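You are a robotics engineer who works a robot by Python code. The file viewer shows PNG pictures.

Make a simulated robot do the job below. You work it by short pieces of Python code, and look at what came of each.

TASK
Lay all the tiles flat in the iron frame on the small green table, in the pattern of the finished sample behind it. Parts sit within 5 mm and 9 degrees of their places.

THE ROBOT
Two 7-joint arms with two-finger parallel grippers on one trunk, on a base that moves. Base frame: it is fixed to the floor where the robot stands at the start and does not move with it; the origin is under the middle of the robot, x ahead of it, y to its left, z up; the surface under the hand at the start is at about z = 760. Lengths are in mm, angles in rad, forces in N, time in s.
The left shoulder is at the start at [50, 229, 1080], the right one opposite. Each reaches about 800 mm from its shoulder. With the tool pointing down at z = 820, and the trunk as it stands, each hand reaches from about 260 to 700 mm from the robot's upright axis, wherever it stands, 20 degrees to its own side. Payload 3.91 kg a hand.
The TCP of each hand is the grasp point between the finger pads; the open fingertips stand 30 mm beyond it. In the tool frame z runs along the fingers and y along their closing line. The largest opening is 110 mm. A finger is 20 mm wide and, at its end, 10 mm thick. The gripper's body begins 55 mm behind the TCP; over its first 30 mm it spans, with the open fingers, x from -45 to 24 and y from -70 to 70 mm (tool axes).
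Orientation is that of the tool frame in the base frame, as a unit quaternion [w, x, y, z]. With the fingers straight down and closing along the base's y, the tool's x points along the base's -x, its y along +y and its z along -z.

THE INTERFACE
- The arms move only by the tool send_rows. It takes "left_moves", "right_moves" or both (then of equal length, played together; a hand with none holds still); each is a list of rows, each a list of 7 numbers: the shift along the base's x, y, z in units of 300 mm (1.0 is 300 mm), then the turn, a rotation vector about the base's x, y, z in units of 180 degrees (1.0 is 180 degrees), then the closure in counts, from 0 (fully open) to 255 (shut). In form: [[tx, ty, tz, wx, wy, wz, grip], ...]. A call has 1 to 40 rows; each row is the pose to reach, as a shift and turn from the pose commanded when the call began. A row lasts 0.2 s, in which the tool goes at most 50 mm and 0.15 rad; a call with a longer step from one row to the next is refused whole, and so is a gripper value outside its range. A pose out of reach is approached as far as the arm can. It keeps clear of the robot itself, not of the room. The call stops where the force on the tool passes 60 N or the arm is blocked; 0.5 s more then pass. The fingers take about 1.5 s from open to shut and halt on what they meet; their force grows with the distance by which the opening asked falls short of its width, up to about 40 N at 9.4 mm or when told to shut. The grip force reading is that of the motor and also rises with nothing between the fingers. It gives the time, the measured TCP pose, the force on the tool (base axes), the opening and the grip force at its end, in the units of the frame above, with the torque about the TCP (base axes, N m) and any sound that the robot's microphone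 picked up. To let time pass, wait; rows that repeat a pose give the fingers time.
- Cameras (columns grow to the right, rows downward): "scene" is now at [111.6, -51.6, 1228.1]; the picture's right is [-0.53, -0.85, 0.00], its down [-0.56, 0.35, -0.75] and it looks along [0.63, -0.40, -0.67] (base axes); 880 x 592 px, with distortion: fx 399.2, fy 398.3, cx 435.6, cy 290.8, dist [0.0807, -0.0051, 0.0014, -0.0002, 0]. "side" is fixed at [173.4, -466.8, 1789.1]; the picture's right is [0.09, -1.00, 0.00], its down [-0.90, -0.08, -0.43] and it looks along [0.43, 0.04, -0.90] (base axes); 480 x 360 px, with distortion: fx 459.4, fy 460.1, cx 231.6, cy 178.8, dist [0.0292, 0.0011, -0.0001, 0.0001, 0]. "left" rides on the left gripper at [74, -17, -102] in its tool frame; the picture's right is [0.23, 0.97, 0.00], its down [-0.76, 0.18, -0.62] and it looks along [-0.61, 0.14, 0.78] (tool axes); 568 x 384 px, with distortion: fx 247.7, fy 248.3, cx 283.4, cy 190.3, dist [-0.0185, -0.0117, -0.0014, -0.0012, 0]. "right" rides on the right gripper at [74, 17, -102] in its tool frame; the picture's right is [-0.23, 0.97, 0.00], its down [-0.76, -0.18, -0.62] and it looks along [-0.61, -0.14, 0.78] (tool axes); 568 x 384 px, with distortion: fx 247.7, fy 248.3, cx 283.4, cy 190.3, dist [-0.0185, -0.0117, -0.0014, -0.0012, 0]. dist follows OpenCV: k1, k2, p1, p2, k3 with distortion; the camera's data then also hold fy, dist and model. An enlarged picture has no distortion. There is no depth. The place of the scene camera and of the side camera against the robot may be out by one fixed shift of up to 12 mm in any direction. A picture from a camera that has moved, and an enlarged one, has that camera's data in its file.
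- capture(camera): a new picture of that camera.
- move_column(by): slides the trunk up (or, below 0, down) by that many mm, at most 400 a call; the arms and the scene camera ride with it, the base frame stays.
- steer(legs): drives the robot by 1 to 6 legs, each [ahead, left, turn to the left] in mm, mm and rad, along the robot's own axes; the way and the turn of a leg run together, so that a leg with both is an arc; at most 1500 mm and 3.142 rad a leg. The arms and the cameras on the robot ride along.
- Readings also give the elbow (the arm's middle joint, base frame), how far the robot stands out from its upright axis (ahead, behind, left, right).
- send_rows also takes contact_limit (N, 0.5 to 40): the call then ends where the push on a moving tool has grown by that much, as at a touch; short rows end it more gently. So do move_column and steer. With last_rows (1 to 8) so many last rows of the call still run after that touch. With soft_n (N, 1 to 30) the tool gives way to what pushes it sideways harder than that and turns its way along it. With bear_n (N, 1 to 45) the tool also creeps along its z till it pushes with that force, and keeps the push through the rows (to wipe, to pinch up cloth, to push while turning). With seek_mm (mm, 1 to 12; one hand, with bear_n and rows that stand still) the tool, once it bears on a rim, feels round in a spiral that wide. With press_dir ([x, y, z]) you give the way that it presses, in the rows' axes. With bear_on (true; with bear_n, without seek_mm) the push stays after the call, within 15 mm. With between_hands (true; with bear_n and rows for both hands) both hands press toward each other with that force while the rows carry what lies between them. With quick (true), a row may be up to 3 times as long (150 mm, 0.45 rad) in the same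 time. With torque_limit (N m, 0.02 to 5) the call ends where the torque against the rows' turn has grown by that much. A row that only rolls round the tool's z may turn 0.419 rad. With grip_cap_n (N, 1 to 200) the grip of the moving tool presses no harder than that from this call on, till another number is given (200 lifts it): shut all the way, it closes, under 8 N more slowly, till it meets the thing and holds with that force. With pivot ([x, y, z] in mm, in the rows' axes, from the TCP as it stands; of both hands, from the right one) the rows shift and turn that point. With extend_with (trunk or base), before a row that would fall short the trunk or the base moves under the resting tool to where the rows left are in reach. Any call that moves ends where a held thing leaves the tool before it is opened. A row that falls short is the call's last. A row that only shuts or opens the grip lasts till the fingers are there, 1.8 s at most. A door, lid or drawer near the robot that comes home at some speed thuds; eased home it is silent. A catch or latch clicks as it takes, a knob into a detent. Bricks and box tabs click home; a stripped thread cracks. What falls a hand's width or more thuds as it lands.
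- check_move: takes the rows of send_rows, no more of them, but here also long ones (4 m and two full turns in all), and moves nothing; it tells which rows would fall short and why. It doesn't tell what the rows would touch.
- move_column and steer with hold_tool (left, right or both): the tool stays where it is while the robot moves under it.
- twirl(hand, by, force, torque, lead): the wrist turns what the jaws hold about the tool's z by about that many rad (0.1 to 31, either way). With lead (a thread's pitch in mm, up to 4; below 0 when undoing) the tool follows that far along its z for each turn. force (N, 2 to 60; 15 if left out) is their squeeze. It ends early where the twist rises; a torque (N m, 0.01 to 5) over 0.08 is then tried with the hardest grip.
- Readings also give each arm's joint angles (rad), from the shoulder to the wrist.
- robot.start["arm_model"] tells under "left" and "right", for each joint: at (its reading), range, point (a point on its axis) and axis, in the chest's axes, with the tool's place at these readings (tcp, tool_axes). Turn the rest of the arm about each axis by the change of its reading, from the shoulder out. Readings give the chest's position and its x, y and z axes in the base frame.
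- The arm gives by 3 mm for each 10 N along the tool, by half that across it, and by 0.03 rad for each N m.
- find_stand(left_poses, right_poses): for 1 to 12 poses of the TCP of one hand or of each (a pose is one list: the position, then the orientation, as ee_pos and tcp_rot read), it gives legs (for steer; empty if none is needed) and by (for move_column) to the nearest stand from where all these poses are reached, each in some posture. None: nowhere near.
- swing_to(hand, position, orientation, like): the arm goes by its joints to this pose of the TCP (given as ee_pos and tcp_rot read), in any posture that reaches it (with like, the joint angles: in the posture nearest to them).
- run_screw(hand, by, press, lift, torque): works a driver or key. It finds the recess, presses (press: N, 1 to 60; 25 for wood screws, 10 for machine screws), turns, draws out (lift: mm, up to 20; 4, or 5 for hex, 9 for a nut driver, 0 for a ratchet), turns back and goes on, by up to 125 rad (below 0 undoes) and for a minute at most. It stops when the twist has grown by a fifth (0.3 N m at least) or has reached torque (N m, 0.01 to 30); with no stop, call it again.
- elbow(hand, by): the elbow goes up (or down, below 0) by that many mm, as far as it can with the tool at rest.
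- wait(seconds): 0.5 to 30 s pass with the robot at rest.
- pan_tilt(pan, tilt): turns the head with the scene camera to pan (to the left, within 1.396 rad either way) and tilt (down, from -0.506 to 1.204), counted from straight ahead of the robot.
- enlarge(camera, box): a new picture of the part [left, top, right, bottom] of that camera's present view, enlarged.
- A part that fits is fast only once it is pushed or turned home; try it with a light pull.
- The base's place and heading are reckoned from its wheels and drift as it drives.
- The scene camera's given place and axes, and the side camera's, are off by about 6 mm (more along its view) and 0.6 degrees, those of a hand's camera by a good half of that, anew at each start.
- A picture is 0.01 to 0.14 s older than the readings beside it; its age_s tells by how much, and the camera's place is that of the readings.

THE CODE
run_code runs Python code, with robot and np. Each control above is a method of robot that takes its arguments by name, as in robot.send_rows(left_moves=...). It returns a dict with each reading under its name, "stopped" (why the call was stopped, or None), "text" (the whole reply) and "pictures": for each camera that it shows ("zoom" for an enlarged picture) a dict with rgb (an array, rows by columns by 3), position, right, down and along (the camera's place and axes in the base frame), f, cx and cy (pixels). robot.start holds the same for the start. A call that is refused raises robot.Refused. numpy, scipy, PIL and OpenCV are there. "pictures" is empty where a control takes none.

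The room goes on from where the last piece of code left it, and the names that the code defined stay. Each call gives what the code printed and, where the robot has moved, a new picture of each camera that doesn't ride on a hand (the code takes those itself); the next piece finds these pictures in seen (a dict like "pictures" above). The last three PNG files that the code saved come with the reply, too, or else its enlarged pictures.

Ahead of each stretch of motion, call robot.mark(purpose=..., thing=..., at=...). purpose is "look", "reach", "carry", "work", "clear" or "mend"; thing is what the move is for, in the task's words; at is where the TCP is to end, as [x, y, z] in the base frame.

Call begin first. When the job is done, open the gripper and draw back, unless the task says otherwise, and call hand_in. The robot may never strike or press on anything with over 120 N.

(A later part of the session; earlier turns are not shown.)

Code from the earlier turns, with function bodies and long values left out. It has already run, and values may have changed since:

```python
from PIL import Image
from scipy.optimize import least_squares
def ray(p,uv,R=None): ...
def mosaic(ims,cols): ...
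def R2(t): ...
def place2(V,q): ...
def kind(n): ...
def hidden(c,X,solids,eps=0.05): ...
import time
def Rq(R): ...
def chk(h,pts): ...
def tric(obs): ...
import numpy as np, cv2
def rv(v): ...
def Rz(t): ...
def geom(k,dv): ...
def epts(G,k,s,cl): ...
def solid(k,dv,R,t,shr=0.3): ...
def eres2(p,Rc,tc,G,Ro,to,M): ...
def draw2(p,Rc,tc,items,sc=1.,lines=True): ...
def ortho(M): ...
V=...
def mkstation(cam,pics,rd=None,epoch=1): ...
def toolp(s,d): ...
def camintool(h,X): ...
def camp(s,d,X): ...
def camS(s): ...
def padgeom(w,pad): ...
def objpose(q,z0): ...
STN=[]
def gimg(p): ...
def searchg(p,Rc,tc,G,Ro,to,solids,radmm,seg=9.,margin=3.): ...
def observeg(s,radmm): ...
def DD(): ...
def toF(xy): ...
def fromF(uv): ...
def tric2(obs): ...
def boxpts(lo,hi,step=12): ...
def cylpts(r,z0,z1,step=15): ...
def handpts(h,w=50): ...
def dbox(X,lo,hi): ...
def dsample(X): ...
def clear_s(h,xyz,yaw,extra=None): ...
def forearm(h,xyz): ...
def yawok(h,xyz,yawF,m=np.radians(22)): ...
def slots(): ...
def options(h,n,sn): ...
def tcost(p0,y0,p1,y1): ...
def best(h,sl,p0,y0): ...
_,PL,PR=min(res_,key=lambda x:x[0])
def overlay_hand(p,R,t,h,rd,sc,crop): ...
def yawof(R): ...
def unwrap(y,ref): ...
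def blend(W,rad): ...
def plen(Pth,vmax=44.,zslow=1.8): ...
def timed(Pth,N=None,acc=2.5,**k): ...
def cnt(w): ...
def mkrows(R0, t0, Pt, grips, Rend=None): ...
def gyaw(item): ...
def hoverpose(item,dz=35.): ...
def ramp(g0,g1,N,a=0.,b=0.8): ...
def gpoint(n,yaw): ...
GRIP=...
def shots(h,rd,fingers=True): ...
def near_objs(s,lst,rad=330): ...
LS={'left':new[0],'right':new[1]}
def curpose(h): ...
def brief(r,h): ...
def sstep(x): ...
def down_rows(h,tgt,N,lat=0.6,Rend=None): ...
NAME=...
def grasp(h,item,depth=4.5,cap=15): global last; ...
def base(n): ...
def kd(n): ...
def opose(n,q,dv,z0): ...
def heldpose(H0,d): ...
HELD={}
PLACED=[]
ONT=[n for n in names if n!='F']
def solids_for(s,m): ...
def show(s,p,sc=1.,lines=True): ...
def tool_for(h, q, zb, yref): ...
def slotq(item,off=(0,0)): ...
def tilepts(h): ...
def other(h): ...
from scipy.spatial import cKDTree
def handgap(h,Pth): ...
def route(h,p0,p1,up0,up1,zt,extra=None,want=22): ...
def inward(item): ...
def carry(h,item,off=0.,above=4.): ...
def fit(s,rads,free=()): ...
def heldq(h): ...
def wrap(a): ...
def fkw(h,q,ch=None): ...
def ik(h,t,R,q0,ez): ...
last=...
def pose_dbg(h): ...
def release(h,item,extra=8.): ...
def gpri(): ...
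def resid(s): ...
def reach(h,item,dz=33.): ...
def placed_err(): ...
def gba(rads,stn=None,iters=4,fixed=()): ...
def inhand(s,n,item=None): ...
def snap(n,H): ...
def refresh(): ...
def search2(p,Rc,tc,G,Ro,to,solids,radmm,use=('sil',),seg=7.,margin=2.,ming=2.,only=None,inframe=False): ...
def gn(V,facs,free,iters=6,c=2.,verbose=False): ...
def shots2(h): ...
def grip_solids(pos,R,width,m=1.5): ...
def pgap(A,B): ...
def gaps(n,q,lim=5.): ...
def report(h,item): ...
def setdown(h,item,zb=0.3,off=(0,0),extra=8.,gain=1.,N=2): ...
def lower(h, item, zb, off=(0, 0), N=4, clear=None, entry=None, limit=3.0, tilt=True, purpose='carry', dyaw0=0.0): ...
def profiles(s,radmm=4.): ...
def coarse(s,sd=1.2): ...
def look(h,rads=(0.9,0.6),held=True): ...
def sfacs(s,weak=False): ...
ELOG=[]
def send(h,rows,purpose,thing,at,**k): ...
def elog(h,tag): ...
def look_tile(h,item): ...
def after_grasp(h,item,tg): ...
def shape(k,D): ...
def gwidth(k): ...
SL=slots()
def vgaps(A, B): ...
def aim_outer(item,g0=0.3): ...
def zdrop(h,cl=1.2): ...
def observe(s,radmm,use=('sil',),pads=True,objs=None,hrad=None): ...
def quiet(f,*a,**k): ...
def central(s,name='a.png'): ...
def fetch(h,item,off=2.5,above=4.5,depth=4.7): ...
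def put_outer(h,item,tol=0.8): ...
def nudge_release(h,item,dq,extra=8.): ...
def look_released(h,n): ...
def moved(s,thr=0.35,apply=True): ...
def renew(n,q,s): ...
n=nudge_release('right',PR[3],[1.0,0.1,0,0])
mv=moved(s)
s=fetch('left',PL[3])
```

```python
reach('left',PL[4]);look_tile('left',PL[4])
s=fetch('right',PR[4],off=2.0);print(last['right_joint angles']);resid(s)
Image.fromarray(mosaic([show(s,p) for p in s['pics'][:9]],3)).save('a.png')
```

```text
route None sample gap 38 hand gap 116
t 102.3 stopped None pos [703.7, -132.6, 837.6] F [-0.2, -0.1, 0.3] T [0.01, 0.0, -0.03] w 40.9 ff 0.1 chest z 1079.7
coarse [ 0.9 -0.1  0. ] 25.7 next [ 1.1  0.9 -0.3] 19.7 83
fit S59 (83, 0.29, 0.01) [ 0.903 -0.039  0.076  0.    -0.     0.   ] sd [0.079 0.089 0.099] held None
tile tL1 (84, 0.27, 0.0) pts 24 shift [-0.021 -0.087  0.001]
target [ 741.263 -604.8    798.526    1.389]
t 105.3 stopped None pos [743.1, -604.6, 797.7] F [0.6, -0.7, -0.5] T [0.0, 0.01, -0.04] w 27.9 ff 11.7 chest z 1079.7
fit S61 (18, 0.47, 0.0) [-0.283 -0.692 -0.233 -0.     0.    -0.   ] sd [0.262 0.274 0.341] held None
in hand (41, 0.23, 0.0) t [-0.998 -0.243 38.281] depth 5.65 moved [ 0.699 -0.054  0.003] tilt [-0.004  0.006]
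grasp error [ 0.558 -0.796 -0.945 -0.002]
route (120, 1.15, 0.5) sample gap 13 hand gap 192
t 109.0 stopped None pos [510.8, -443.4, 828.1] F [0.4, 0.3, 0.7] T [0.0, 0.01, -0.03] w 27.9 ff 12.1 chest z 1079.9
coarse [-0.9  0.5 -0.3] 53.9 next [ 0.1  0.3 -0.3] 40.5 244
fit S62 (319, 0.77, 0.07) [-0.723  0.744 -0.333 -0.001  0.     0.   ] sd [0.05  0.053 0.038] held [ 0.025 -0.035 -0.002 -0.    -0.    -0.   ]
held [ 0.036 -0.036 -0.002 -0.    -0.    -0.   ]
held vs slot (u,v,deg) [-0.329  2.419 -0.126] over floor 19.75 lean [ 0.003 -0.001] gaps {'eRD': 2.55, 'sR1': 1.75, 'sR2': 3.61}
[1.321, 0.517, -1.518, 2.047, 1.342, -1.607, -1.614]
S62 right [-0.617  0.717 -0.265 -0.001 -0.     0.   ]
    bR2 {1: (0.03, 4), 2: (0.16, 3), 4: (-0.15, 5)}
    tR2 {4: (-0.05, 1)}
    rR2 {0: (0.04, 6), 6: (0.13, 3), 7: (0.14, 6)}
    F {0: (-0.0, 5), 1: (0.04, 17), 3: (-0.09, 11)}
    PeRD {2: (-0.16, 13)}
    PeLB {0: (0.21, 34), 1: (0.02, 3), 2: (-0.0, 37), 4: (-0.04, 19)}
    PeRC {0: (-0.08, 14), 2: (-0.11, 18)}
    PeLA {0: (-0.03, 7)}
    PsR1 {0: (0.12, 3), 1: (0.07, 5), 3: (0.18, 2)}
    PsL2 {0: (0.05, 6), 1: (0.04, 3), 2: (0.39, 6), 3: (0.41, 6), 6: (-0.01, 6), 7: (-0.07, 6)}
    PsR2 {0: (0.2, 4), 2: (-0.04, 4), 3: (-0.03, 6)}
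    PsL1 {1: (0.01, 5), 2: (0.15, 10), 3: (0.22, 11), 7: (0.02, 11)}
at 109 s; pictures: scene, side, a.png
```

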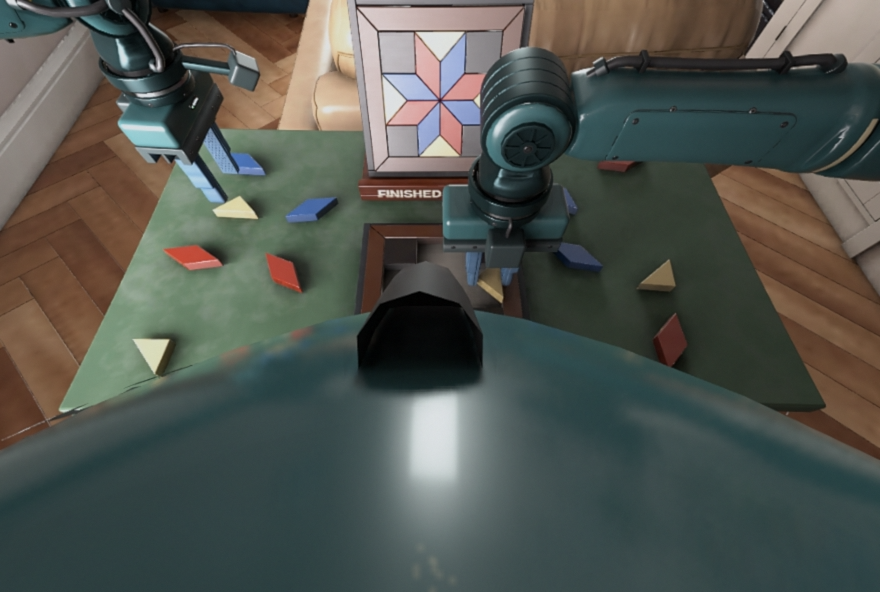

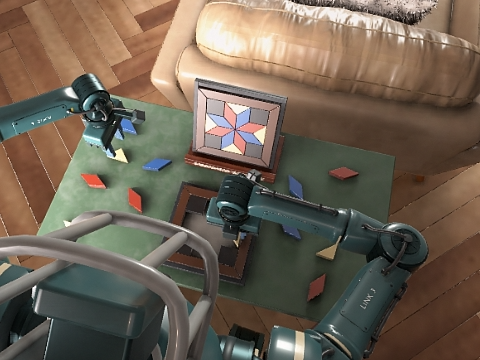

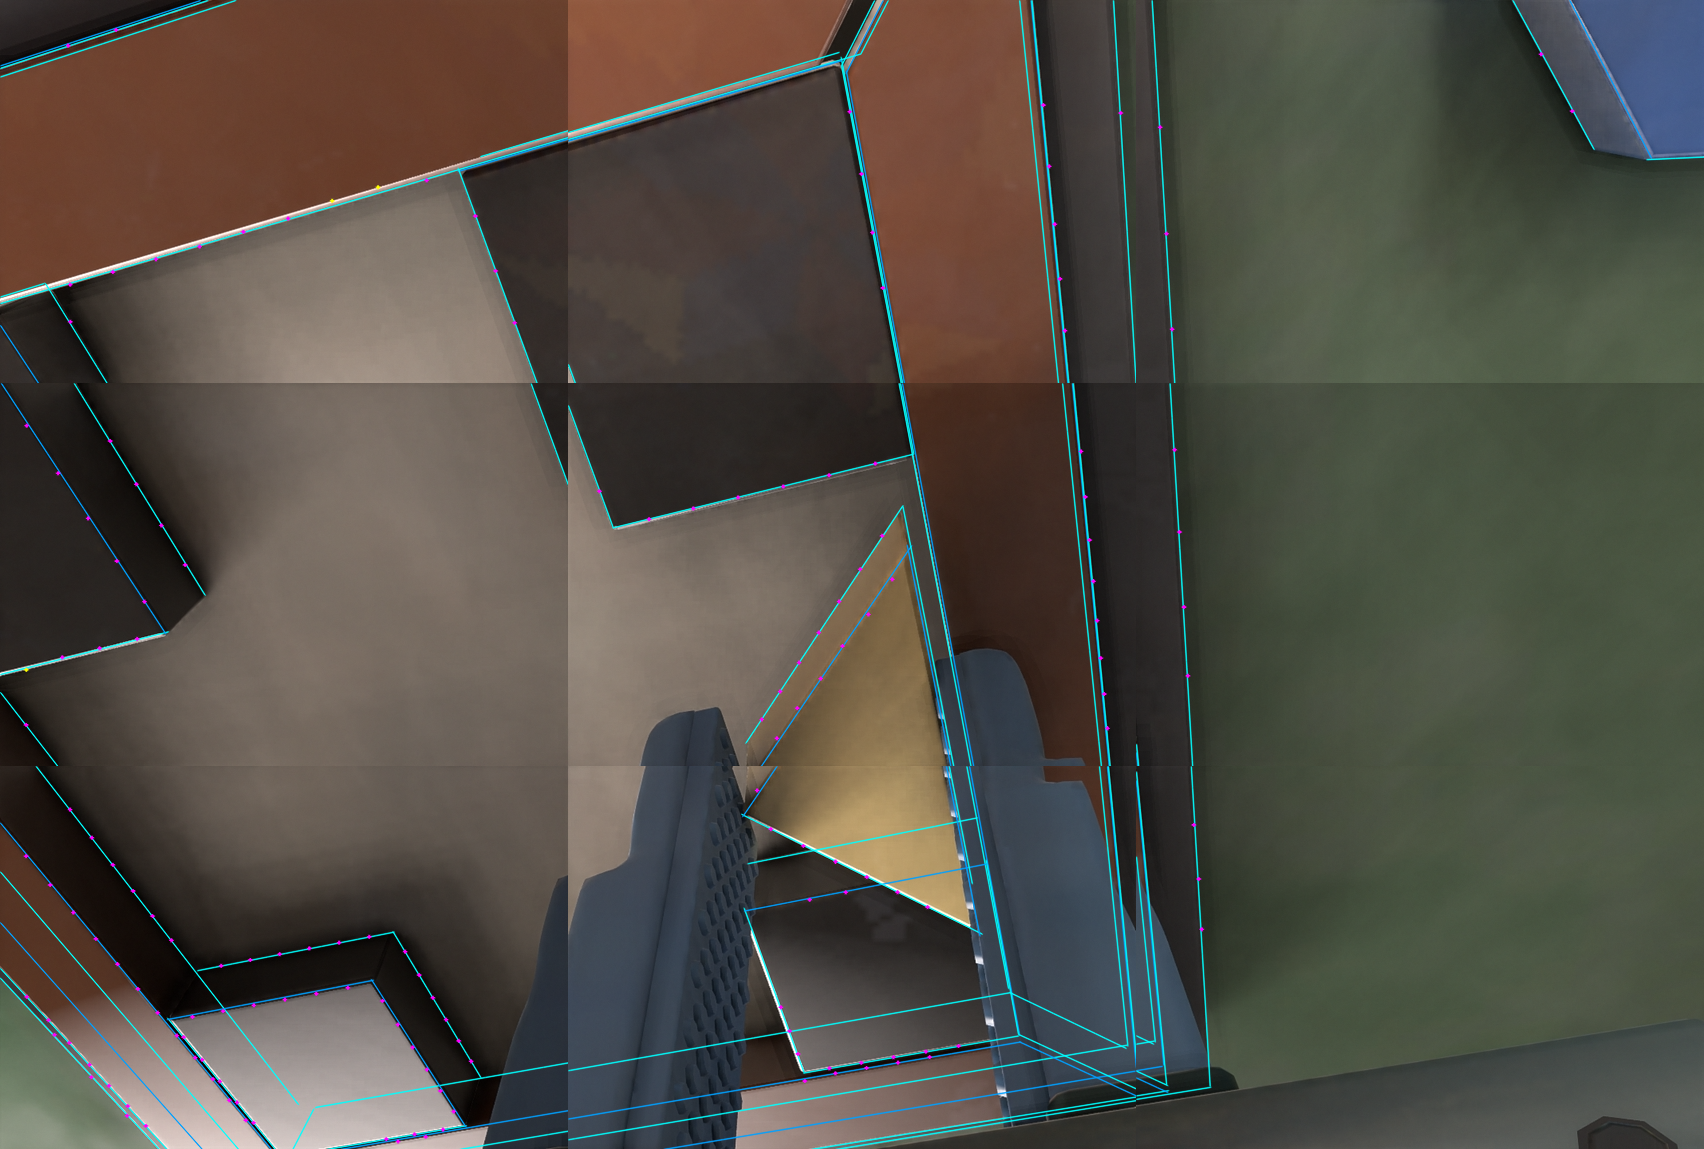

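```python
def aim_outer(item,g0=0.3):
    sn=item[1];s0=slots()[sn];d=DD();k=kind(item[0]);U=shape(k,d);W=lambda s:place2(U,np.r_[fromF(s),s[2]+V['F'][2]])
    nb=[place2(shape('st',d),V[m]) for m in PLACED if kd(m)=='st'];nb=[B for B in nb if pgap(W(s0),B)<4]
    if k=='tr':
        sqs=sorted([toF(V[m]) for m in PLACED if kd(m)=='sq'],key=lambda c:np.linalg.norm(c-s0[:2]))[:2];e=np.array([-np.sin(s0[2]),np.cos(s0[2])])
        s0=s0.copy();s0[:2]+=e*((np.mean(sqs,0)-s0[:2])@e)
    r=least_squares(lambda s:np.r_[np.concatenate([vgaps(W(s),B)-g0 for B in nb]),(s-s0)*[.02,.02,1.]],s0);SL[sn]=r.x;return r.x-slots()[sn]
print(put_outer('right',PR[4]))
```

```text
aim [0.549 0.18  0.001]
step [  0.383  -2.396 -12.85    0.003]
t 110.1 stopped None pos [510.0, -445.8, 816.0] F [0.3, 0.7, 0.3] T [0.04, 0.02, -0.07] w 27.9 ff 12.2 chest z 1079.9
coarse [-0.3 -0.1  0. ] 47.4 next [-0.3  0.9 -1.2] 36.1 220
fit S63 (278, 0.73, 0.0) [-0.303  0.126 -0.061 -0.002 -0.001  0.001] sd [0.047 0.05  0.039] held [ 0.04  -0.036 -0.002 -0.    -0.    -0.   ]
held vs slot (u,v,deg) [ 0.217 -0.191  0.271] over floor 6.81 lean [ 0.003 -0.003] gaps {'eRD': -0.03, 'sR1': 2.96, 'sR2': 2.41}
t 110.7 stopped None pos [510.0, -446.0, 815.9] F [-0.2, 0.7, -0.1] T [0.02, -0.01, -0.01] w 36.8 ff 0.1 chest z 1079.9
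released PtR1 (284, 0.66, 0.01) pts 17 shift [-0.006  0.127] -0.75 gaps {'eRD': -0.0, 'sR1': 2.76, 'sR2': 2.6}
True
at 111 s; pictures: scene, side, a.png
```

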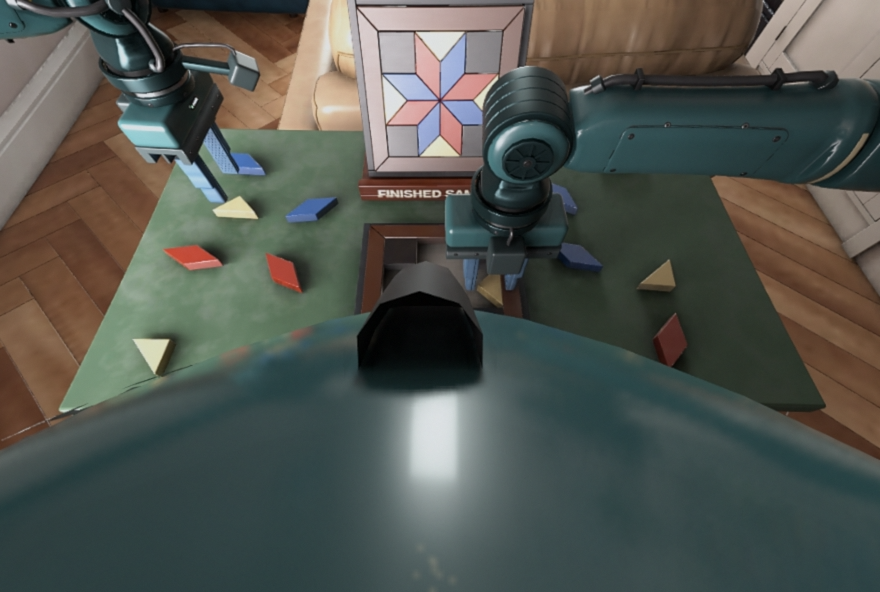

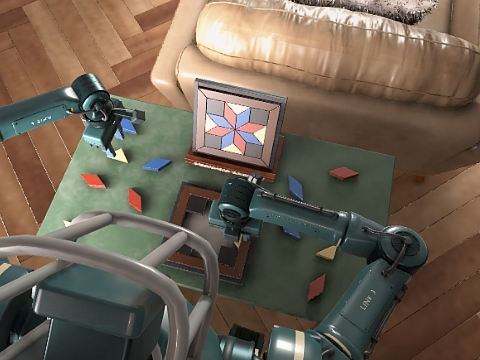

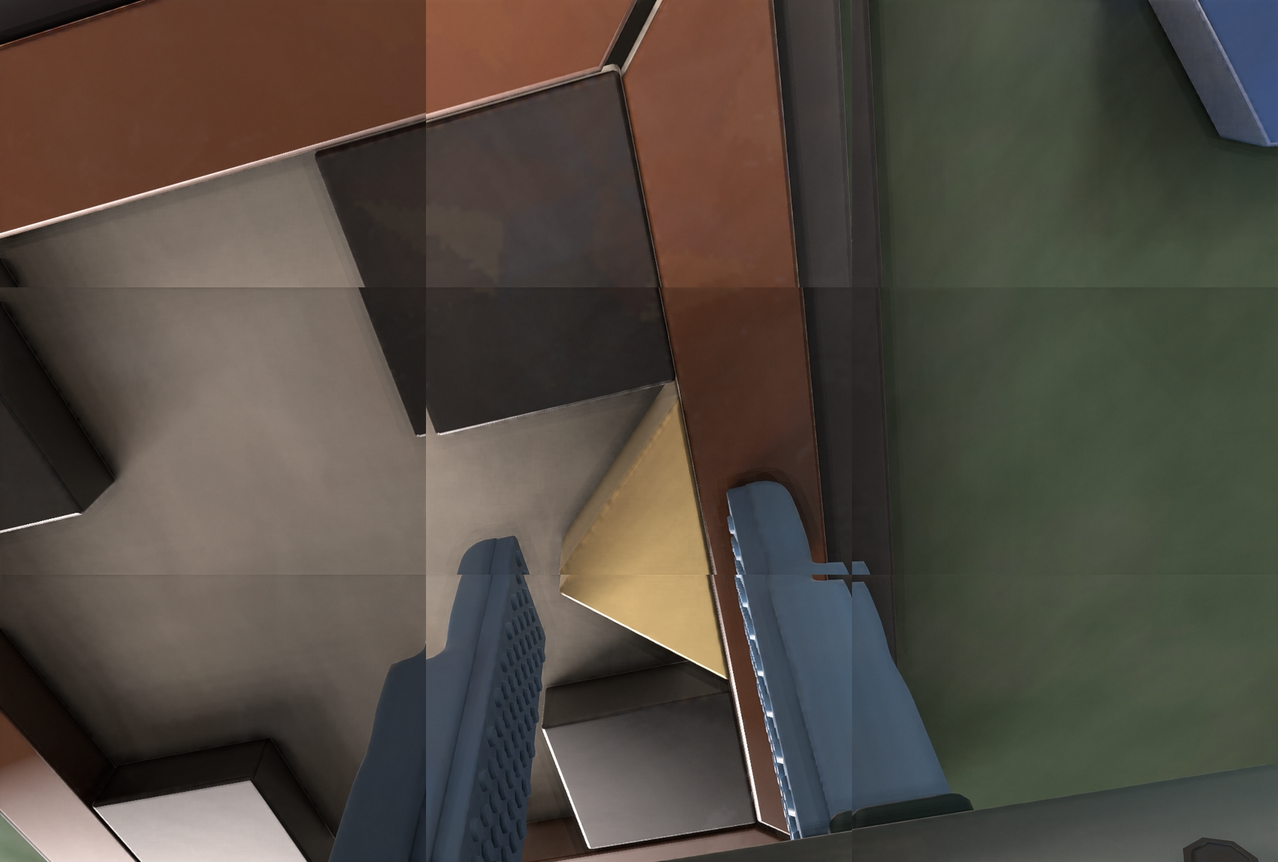

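```python
reach('right',PR[5]);look_tile('right',PR[5])
s=fetch('left',PL[4],off=2.0,depth=4.5);print(put_outer('left',PL[4]))
```

```text
route None sample gap 116 hand gap 193
t 113.2 stopped None pos [485.4, -662.3, 836.6] F [-0.2, -0.6, -0.2] T [0.0, 0.03, 0.01] w 40.9 ff 0.1 chest z 1081.2
coarse [ 0.1 -0.7 -0.3] 18.7 next [ 0.7  0.1 -0.6] 14.7 61
fit S65 (60, 0.29, 0.02) [ 0.253 -0.821 -0.056 -0.001  0.     0.001] sd [0.098 0.099 0.156] held None
tile tR2 (61, 0.27, 0.02) pts 24 shift [-0.041 -0.008 -0.   ]
target [ 704.742 -132.383  798.753    1.34 ]
t 116.0 stopped None pos [704.8, -132.9, 798.6] F [0.7, 0.3, -0.6] T [0.01, -0.01, -0.02] w 27.9 ff 11.7 chest z 1081.2
fit S67 (50, 0.21, 0.02) [-0.007  0.08  -0.032  0.     0.     0.   ] sd [0.099 0.083 0.095] held None
in hand (74, 0.3, 0.0) t [-0.075 -0.236 38.775] depth 5.26 moved [ 0.262 -0.165 -0.006] tilt [-0.005 -0.003]
grasp error [ 0.254 -0.351 -0.764 -0.006]
route None sample gap 72 hand gap 103
t 118.8 stopped None pos [462.0, -377.5, 829.9] F [0.2, -0.3, -0.2] T [0.02, 0.0, 0.02] w 27.8 ff 12.4 chest z 1076.4
coarse [-0.1 -0.1 -0.6] 34.0 next [-0.9 -0.7  0. ] 29.9 164
fit S68 (252, 0.61, 0.02) [-0.334 -0.241 -0.48   0.001 -0.     0.001] sd [0.065 0.086 0.094] held [-0.079 -0.054  0.001 -0.    -0.    -0.   ]
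held [-0.082 -0.056  0.001 -0.    -0.    -0.   ]
held vs slot (u,v,deg) [ 1.492  0.749 -0.076] over floor 19.4 lean [-0.005  0.001] gaps {'eLA': 1.68, 'sR1': 3.94, 'sL2': 2.13}
aim [ 0.117 -0.148 -0.002]
step [ -1.35   -0.736 -12.901  -0.001]
t 119.9 stopped None pos [461.4, -378.0, 816.2] F [0.3, -0.2, -0.3] T [-0.03, -0.02, -0.01] w 27.8 ff 11.6 chest z 1076.4
coarse [-0.5  0.1  0. ] 27.1 next [ 0.3  0.7 -0.6] 24.7 133
fit S69 (190, 0.64, 0.04) [-0.44   0.112  0.05  -0.     0.     0.001] sd [0.069 0.098 0.102] held [-0.085 -0.053  0.001 -0.    -0.    -0.   ]
held vs slot (u,v,deg) [-0.104 -0.131 -0.014] over floor 6.93 lean [0.005 0.002] gaps {'eLA': 0.19, 'sR1': 2.93, 'sL2': 3.15}
t 120.5 stopped None pos [461.4, -378.1, 816.2] F [-0.2, -0.3, -0.4] T [0.0, 0.01, -0.01] w 36.8 ff 0.0 chest z 1076.4
released PtL1 (208, 0.68, 0.05) pts 26 shift [ 0.5   -0.091] 0.24 gaps {'eLA': 0.58, 'sR1': 2.78, 'sL2': 3.3}
True
at 121 s; pictures: scene, side, a.png
```

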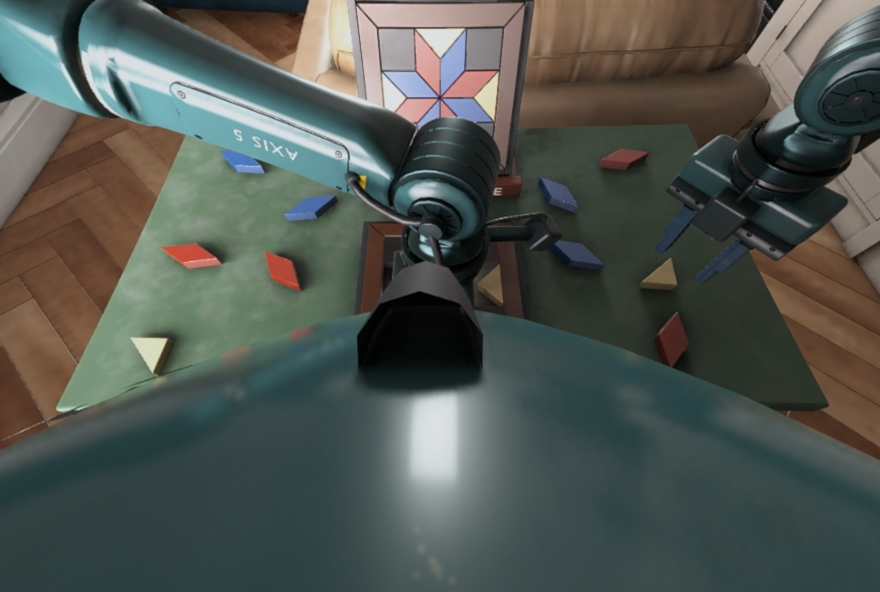

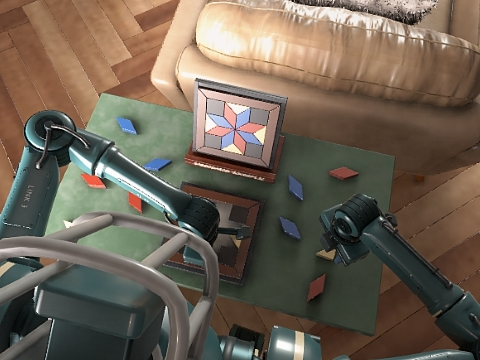

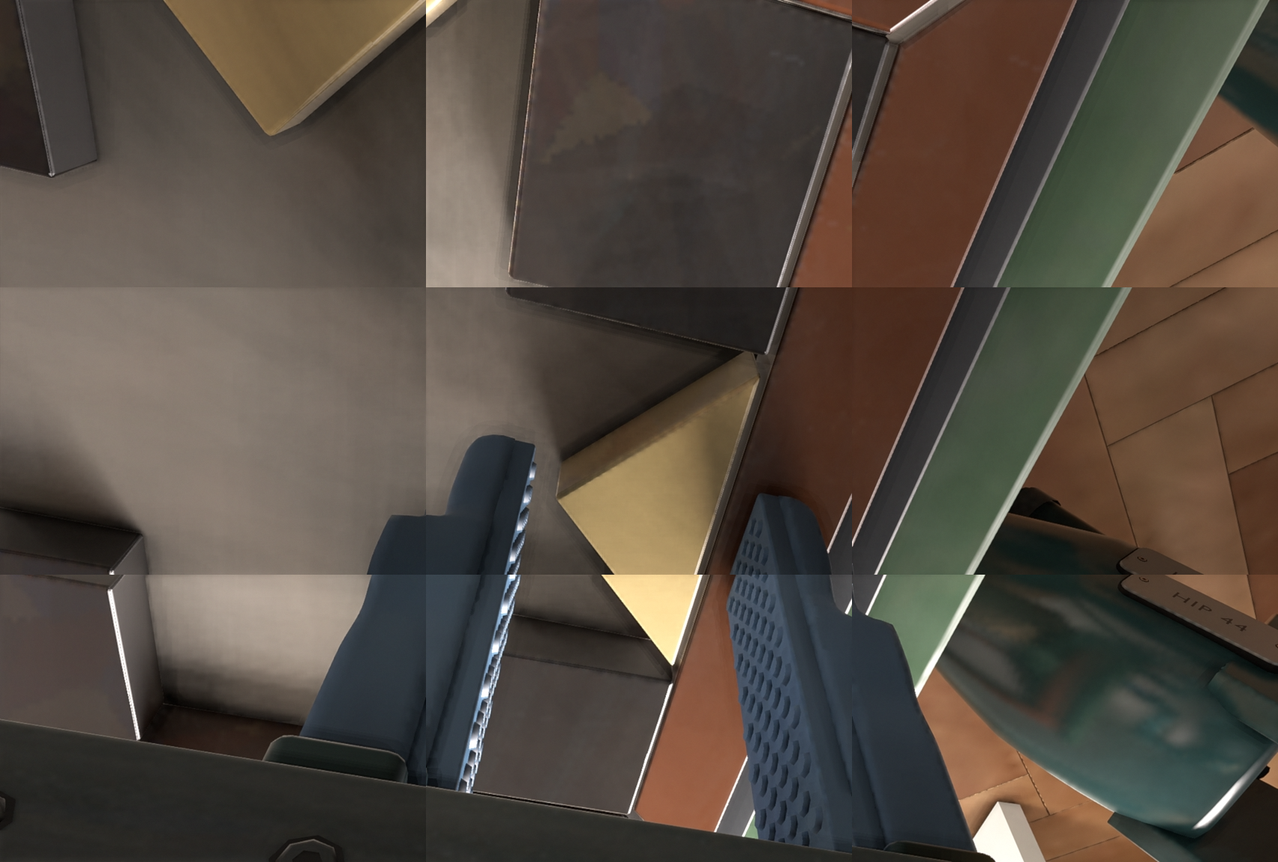

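```python
reach('left',PL[5]);look_tile('left',PL[5])
s=fetch('right',PR[5],off=2.0,depth=4.5);print(put_outer('right',PR[5]));print(DD(),V['z0'])
```

```text
route None sample gap 166 hand gap 104
t 123.2 stopped None pos [500.3, -62.8, 834.6] F [0.1, 0.2, -0.8] T [0.0, 0.05, -0.01] w 40.9 ff 0.2 chest z 1082.6
coarse [-0.7 -0.5  0.3] 14.7 next [-1.5 -1.1  0.6] 12.1 46
fit S71 (45, 0.18, 0.07) [-0.832 -0.457  0.391 -0.     0.    -0.001] sd [0.104 0.137 0.167] held None
tile tL2 (45, 0.39, 0.04) pts 23 shift [ 0.042 -0.055  0.004]
target [ 486.341 -663.181  798.793    2.079]
t 125.9 stopped None pos [486.1, -663.8, 797.6] F [0.5, 0.5, 0.7] T [0.0, -0.01, 0.01] w 28.0 ff 12.5 chest z 1082.6
fit S73 (29, 0.38, 0.0) [ 0.204  0.494 -0.071  0.    -0.     0.   ] sd [0.178 0.116 0.173] held None
in hand (54, 0.25, 0.0) t [-0.081  0.017 39.075] depth 5.04 moved [ 0.099  0.02  -0.001] tilt [0.001 0.001]
grasp error [ 0.04  -0.058 -0.535 -0.003]
route None sample gap 61 hand gap 196
t 128.5 stopped None pos [575.0, -397.4, 828.0] F [-0.5, 0.2, -0.2] T [-0.05, 0.0, -0.01] w 27.9 ff 11.3 chest z 1081.8
coarse [0.5 0.1 0.6] 46.5 next [-0.1  0.9 -0.3] 39.6 228
fit S74 (301, 0.67, 0.04) [ 0.487  0.131  0.631  0.    -0.001 -0.   ] sd [0.066 0.074 0.088] held [-0.006 -0.029 -0.001 -0.    -0.    -0.   ]
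held [ 0.005 -0.032 -0.001 -0.    -0.    -0.   ]
held vs slot (u,v,deg) [-1.115  0.275 -0.04 ] over floor 18.77 lean [ 0.002 -0.002] gaps {'eRC': 1.37, 'sR2': 3.32, 'sL1': 2.77}
aim [-0.01 -0.08  0.  ]
step [  0.953  -0.454 -12.507   0.001]
t 129.7 stopped None pos [575.3, -397.4, 816.6] F [0.3, 1.8, 0.4] T [-0.01, -0.02, 0.01] w 27.9 ff 12.1 chest z 1081.8
coarse [0.5 0.9 0. ] 43.7 next [ 0.5 -0.1  0.6] 36.8 210
fit S75 (286, 0.66, 0.0) [ 0.574  0.73   0.387  0.    -0.001  0.   ] sd [0.059 0.072 0.086] held [ 0.026 -0.038 -0.002  0.    -0.    -0.001]
held vs slot (u,v,deg) [-0.684  0.31   0.012] over floor 6.95 lean [ 0.002 -0.002] gaps {'eRC': 0.98, 'sR2': 3.3, 'sL1': 2.8}
t 130.3 stopped None pos [575.1, -397.3, 816.3] F [0.6, 0.5, 1.3] T [-0.01, 0.02, 0.02] w 36.8 ff 0.2 chest z 1081.8
released PtR2 (299, 0.75, 0.03) pts 20 shift [1.04  0.871] 0.24 gaps {'eRC': -0.19, 'sR2': 4.23, 'sL1': 1.87}
True
{'a': np.float64(42.06705637470894), 'w': np.float64(21.923088273985766), 'g': np.float64(0.8554009571046514), 'h': np.float64(14.139168862555444), 'rt': np.float64(1.0784218851300231), 'Fo': np.float64(207.89262937072237), 'Fi': np.float64(188.7812313761227), 'hr': np.float64(18.062157429335624), 'hf': np.float64(11.329609398865797), 'rf': np.float64(1.0037947655524257), 'hb': np.float64(10.327947766523177), 'gs': np.float64(0.15834365590428237), 'gr': np.float64(-0.12524267141558015), 'gt': np.float64(-0.07079516037827893)} [759.176]
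at 130 s; pictures: scene, side, a.png
```

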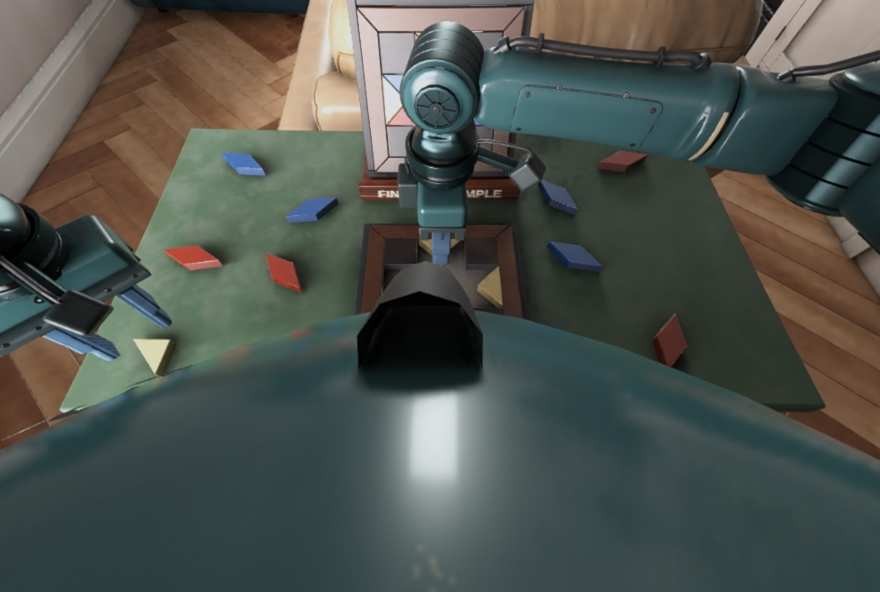

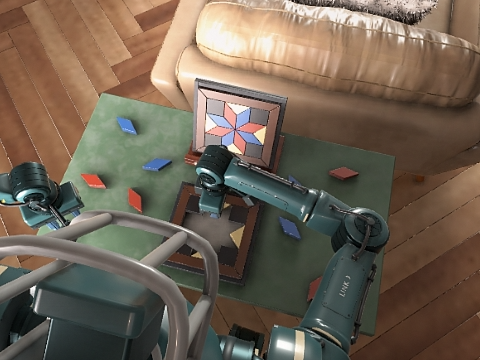

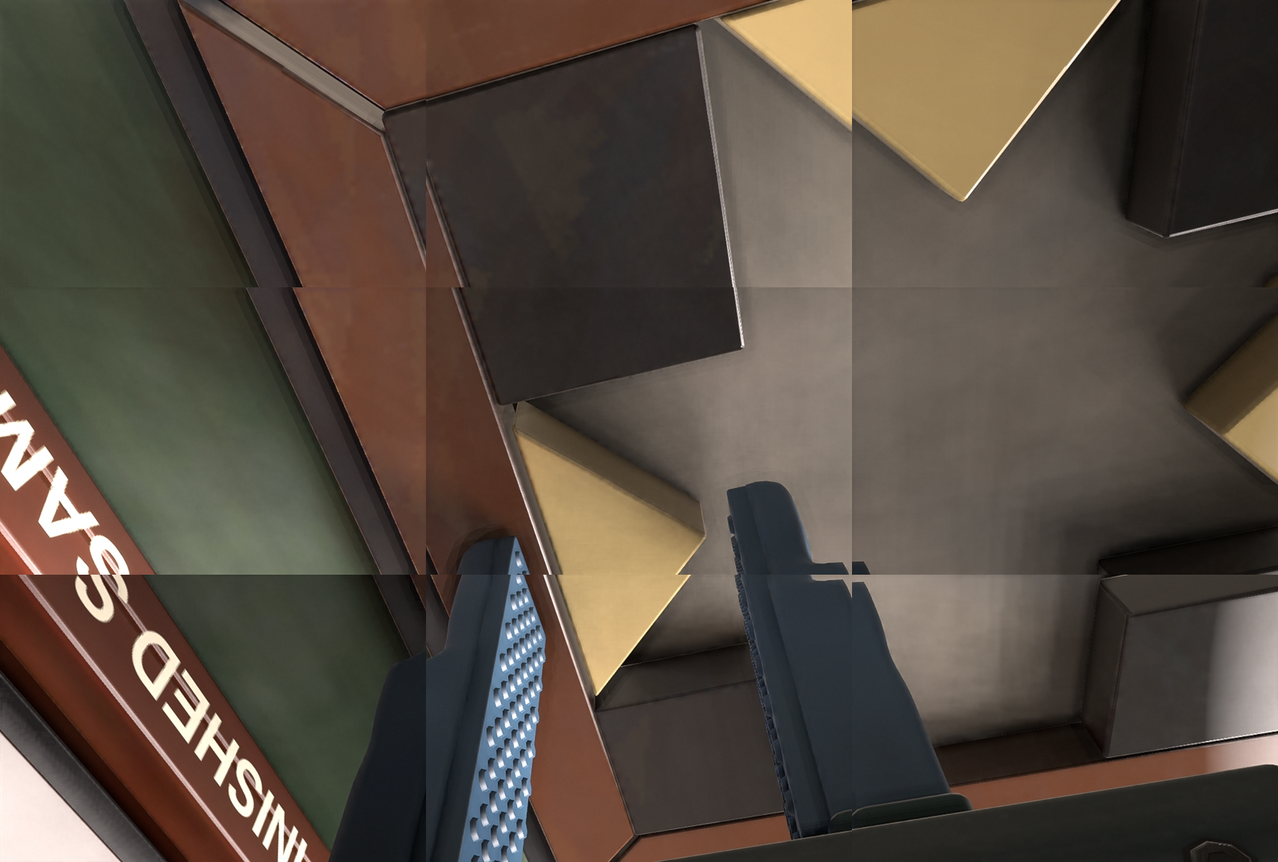

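```python
s=LS['right'];resid(s);Image.fromarray(mosaic([show(s,s['pics'][i]) for i in (1,2,4,5,7,8)],2)).save('a.png')
for x in ELOG: print(x)
```

```text
S76 right [ 0.615  0.756  0.228  0.    -0.001 -0.001]
    F {0: (-0.04, 6), 2: (-0.15, 10)}
    PeRD {0: (-0.1, 5)}
    PeLB {0: (-0.03, 20), 4: (-0.05, 4)}
    PeRC {0: (0.19, 22), 1: (0.09, 2), 2: (0.12, 13)}
    PeLA {0: (-0.09, 23), 1: (0.27, 1), 2: (0.05, 22)}
    PsR1 {0: (0.06, 8), 1: (-0.02, 3), 3: (0.23, 9), 7: (-0.01, 9)}
    PsL2 {0: (0.04, 11), 1: (0.06, 10), 2: (0.27, 12), 3: (0.13, 15), 6: (-0.02, 11), 7: (-0.09, 6)}
    PsR2 {1: (-0.09, 2), 2: (0.06, 6), 3: (-0.01, 6)}
    PsL1 {0: (0.04, 1), 1: (0.12, 5), 3: (0.11, 5), 7: (-0.09, 4)}
    PtR1 {0: (-0.0, 5)}
    PtL1 {1: (0.24, 9), 2: (0.43, 7), 5: (-0.16, 7)}
    PtR2 {0: (0.37, 1), 1: (-0.18, 8), 2: (-0.18, 5), 3: (-0.88, 6)}
('left', 'hover', array([ 432.862, -381.898,  811.473]), array([ 0.002, -0.005]))
('right', 'hover', array([ 619.431, -703.852,  835.561]), array([-0.001,  0.005]))
('right', 'grasp', array([ 619.268, -703.832,  835.658]), array([-0.002, -0.002]))
('right', 'carry', array([ 618.858, -702.579,  836.545]), array([-0.   , -0.003]))
('right', 'in', array([ 618.829, -702.631,  836.306]), array([ 0.001, -0.005]))
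('left', 'carry', array([ 434.478, -382.842,  811.688]), array([0.002, 0.003]))
('left', 'in', array([ 433.968, -382.708,  811.352]), array([0.001, 0.003]))
('right', 'carry', array([ 619.678, -702.821,  834.817]), array([-0.002, -0.008]))
('right', 'in', array([ 618.52 , -703.191,  834.554]), array([-0.001, -0.001]))
('left', 'carry', array([ 433.996, -381.776,  810.704]), array([0.005, 0.001]))
('left', 'in', array([ 433.931, -381.686,  810.744]), array([0.004, 0.001]))
('right', 'carry', array([ 619.457, -702.529,  835.724]), array([-0.004, -0.003]))
('right', 'in', array([ 619.724, -702.874,  835.627]), array([-0.002, -0.003]))
('left', 'carry', array([ 433.756, -381.462,  811.669]), array([ 0.001, -0.   ]))
('left', 'in', array([ 433.834, -381.513,  812.097]), array([0.002, 0.01 ]))
('right', 'carry', array([ 620.18 , -703.477,  835.147]), array([0.001, 0.001]))
('right', 'in', array([ 619.613, -703.123,  835.837]), array([0.001, 0.001]))
at 130 s; pictures: a.png
```

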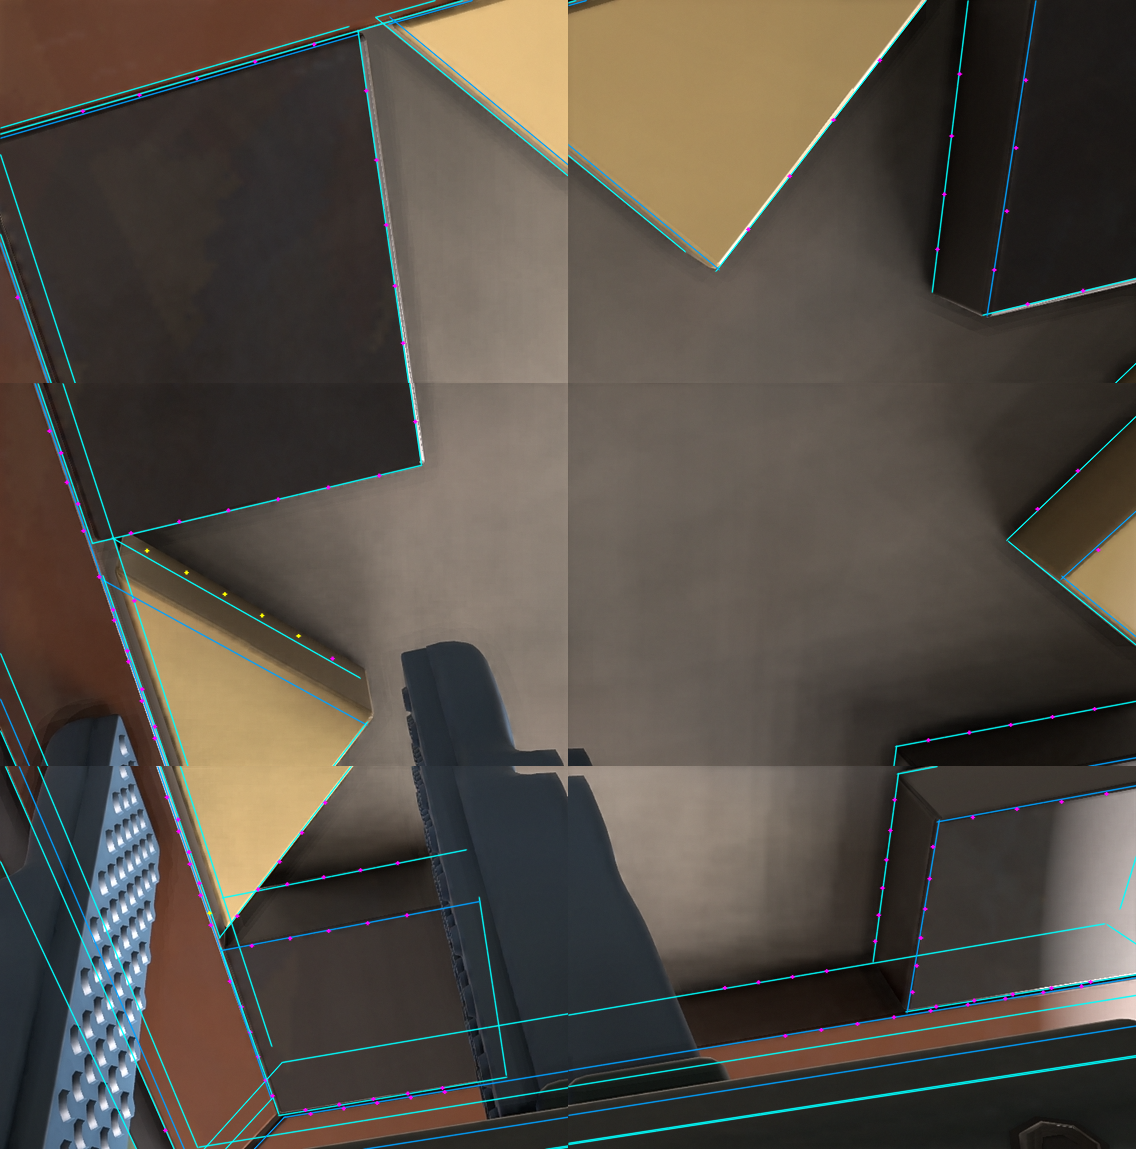

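```python
def epts(G,k,s,cl):
    g=G[k];A=g[:,0:3];e=g[:,3:6]-A;X=A+s[:,None]*e;a=g[:,6:9];b=g[:,9:12];r=g[:,12]
    v=cl-X;va=(v*a).sum(1);vb=(v*b).sum(1);nr=np.hypot(va,vb)
    n=(a*np.abs(vb)[:,None]+b*np.abs(va)[:,None])/nr[:,None];sil=va*vb<0
    Xs=X-r[:,None]*(a+b)+r[:,None]*np.where(sil[:,None],n,0.84*a+0.54*b)
    return Xs,sil,(va>0)&(vb>0)
_obs2=observe
def observe(s,radmm,use=('sil',),pads=True,objs=None,hrad=None):
    _obs2(s,radmm,use,pads,objs,hrad);Pn=[n for n in s['objs'] if n[0]=='P']
    if not Pn: return
    Rc,tc=camS(s);dv=V['dims'];poses={n:(geom(kd(n),dv),)+opose(n,V[n],dv,V['z0']) for n in Pn+(['F'] if 'F' in s['objs'] else [])}
    ps={n:solid(kd(n),dv,*poses[n][1:]) for n in Pn}
    if s.get('held'):
        R,t=toolp(s,V[s['id']]);Rh,th_=heldpose(s['held'][1],V[s['id']+'h']);poses['H']=(geom(kd(s['held'][0]),dv),R@Rh,t+R@th_)
    pts=[];own=[];nm=list(poses)
    for i,n in enumerate(nm):
        G,Ro,to=poses[n];ks=[];ss=[]
        for k in range(len(G)):
            if n=='F' and k not in (0,1,2,3,8,9,10,11): continue
            if n!='F' and G[k,8]<0: continue
            m=int(np.linalg.norm(G[k,3:6]-G[k,0:3])/0.4);ks.append(np.full(m,k));ss.append(np.linspace(0,1,m))
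        X,sil,it=epts(G,np.concatenate(ks),np.concatenate(ss),Ro.T@(tc-to));X=X[sil|it]@Ro.T+to;c=X-tc;c=c[c@Rc[:,2]>30]
        if n=='F' and len(c): c=c[~hidden(tc,c+tc,[x for k in ps if kd(k)=='st' for x in ps[k]])]
        pts.append(c/np.linalg.norm(c,axis=1)[:,None]);own.append(np.full(len(c),i))
    pts=np.vstack(pts);own=np.concatenate(own);trees={}
    def filt(p,n,M,Rcam):
        i=nm.index(n)
        if i not in trees: trees[i]=cKDTree(pts[own!=i]) if (own!=i).any() else None
        if trees[i] is None: return M
        G,Ro,to=poses[n];X=epts(G,M[:,0].astype(int),M[:,1],Ro.T@(tc-to))[0]@Ro.T+to-tc;L=np.linalg.norm(X,axis=1);X=X/L[:,None];dd=ray(p,M[:,2:4],Rc)
        dp=trees[i].query(X)[0]*L;do=trees[i].query(dd)[0]*L;ds=np.linalg.norm(dd-X,axis=1)*L
        return M[(dp>0.9)&(do>ds+0.3)]
    s['obs']=[(p,n,M2) for p,n,M in s['obs'] for M2 in [filt(p,n,M,Rc) if n in poses else M] if len(M2)]
    if s.get('held'): s['hobs']=[(p,M2) for p,M in s['hobs'] for M2 in [filt(p,'H',M,Rc)] if len(M2)]
def look_released(h,n,s=None):
    if s is None:
        s=mkstation(h,shots2(h),last);s['objs']=near_objs(s,ONT+['F'],260)+[m for m in PLACED if m!=n];s['nopad']=True;LS[h]=s
        quiet(coarse,s);s['objs']=s['objs']+[n]
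    q0=V[n].copy()
    for rad in (0.8,0.7,0.6):
        observe(s,rad,pads=False);cv_,q=gn(V,sfacs(s)+[(lambda x:(x-q0)/np.r_[.4,.4,.015],[n],False)],[s['id'],n],iters=4)
    print('released',n,q,'pts',sum(len(M) for p,nn,M in s['obs'] if nn==n),'shift',(V[n][:2]-q0[:2])@R2(V['F'][2]),round(np.degrees(V[n][2]-q0[2]),2),'gaps',gaps(n,V[n]));return s
def heldq_of(s):
    R,t=toolp(s,V[s['id']]);Rh,th_=heldpose(s['held'][1],V[s['id']+'h']);Ro=R@Rh;to=t+R@th_;return np.r_[to[:2],np.arctan2(Ro[1,0],Ro[0,0])]
for n_,i in (('PtR2',75),('PtL1',69),('PtR1',63),('PsL1',57)):
    V[n_]=heldq_of(STN[i]);look_released(None,n_,STN[i+1])
t0=time.time();cv_=gba((0.6,0.6));print(time.time()-t0)
for n_ in PLACED: print(n_,np.round(toF(V[n_]),2),round(np.degrees(wrap(V[n_][2]-V['F'][2])),2),gaps(n_,V[n_],3.5))
resid(s);Image.fromarray(mosaic([show(s,s['pics'][i]) for i in (1,2,4,5,7,8)],2)).save('a.png')
```

```text
released PtR2 (230, 0.53, 0.02) pts 26 shift [-0.403 -0.092] 0.18 gaps {'eRC': 1.29, 'sR2': 3.25, 'sL1': 2.84}
released PtL1 (188, 0.69, 0.02) pts 26 shift [0.509 0.033] 0.16 gaps {'eLA': 0.69, 'sR1': 2.96, 'sL2': 3.2}
released PtR1 (197, 0.56, 0.0) pts 17 shift [-0.028  0.19 ] -0.74 gaps {'eRD': 0.06, 'sR1': 2.59, 'sR2': 2.54}
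released PsL1 (162, 0.44, 0.02) pts 24 shift [ 0.25  -0.092] 0.35 gaps {'eLB': 0.18, 'eRC': 0.15, 'tR2': 2.76}
(10179, 0.47, 0.01) {'a': 42.06, 'w': 21.94, 'g': 0.87, 'h': 14.05, 'rt': 1.0, 'Fo': 207.94, 'Fi': 188.77, 'hr': 18.03, 'hf': 11.32, 'rf': 1.0, 'hb': 10.33, 'gs': 0.17, 'gr': -0.13, 'gt': -0.06} [759.185] [0.656 9.814]
(10167, 0.46, 0.01) {'a': 42.06, 'w': 21.93, 'g': 0.88, 'h': 14.03, 'rt': 0.97, 'Fo': 207.93, 'Fi': 188.77, 'hr': 18.03, 'hf': 11.32, 'rf': 1.0, 'hb': 10.32, 'gs': 0.17, 'gr': -0.13, 'gt': -0.07} [759.198] [0.656 9.815]
Xleft [-3.319  2.33   3.118 -0.005 -0.006 -0.002]
Xright [ 4.96  -1.514  0.459  0.003  0.006  0.007]
F [ 518.053 -387.705   -0.168]
43.41937732696533
PeRD [  0.21 -83.48] 89.95 {'eRC': -0.68, 'eLA': 0.9, 'sR1': -0.1, 'sR2': 0.07, 'tR1': -0.03, 'rim': 0.3}
PeLB [ 0.49 83.51] -89.99 {'eLA': 3.08, 'sL2': 0.22, 'sL1': 0.24, 'rim': 0.34}
PeRC [83.42 -3.4 ] 179.99 {'eRD': -0.68, 'sR2': -0.12, 'sL1': 0.17, 'tR2': 1.29, 'rim': -1.7}
PeLA [-83.35  -1.54] -0.12 {'eRD': 0.9, 'eLB': 3.08, 'sR1': 1.04, 'sL2': 0.1, 'tL1': 1.02, 'rim': 0.19}
PsR1 [-51.25 -52.39] 90.24 {'eRD': -0.1, 'eLA': 1.04, 'tR1': 2.23, 'tL1': 3.01}
PsL2 [-52.09  52.21] 89.92 {'eLB': 0.22, 'eLA': 0.1, 'tL1': 3.15}
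PsR2 [ 52.49 -52.4 ] -89.99 {'eRD': 0.07, 'eRC': -0.12, 'tR1': 2.88, 'tR2': 3.12}
PsL1 [52.17 52.19] 0.15 {'eLB': 0.24, 'eRC': 0.17, 'tR2': 2.96}
PtR1 [  0.4 -58.4] 89.72 {'eRD': -0.03, 'sR1': 2.23, 'sR2': 2.88}
PtL1 [-57.31  -0.2 ] -0.06 {'eLA': 1.02, 'sR1': 3.01, 'sL2': 3.15}
PtR2 [56.85 -0.14] -179.42 {'eRC': 1.29, 'sR2': 3.12, 'sL1': 2.96}
S76 right [ 0.612  0.857  0.174  0.    -0.001 -0.   ]
    F {0: (-0.03, 6), 2: (-0.09, 10)}
    PeRD {0: (-0.1, 1)}
    PeLB {0: (-0.05, 4), 4: (-0.02, 4)}
    PeRC {0: (0.06, 10), 2: (0.07, 13)}
    PeLA {0: (0.4, 13), 1: (0.22, 1), 2: (0.06, 23)}
    PsR1 {0: (0.07, 8), 1: (-0.01, 3), 3: (0.09, 9), 7: (-0.03, 9)}
    PsL2 {2: (0.1, 12), 3: (-0.07, 15), 6: (0.01, 11), 7: (-0.09, 6)}
    PsR2 {2: (-0.04, 6), 3: (0.05, 6)}
    PsL1 {3: (0.04, 5), 7: (0.02, 4)}
    PtR1 {0: (-0.0, 5)}
    PtL1 {1: (0.1, 9), 2: (0.26, 7), 5: (-0.15, 7)}
    PtR2 {0: (0.1, 6), 1: (0.01, 8), 2: (0.07, 6), 3: (0.29, 6)}
at 130 s; pictures: a.png
```

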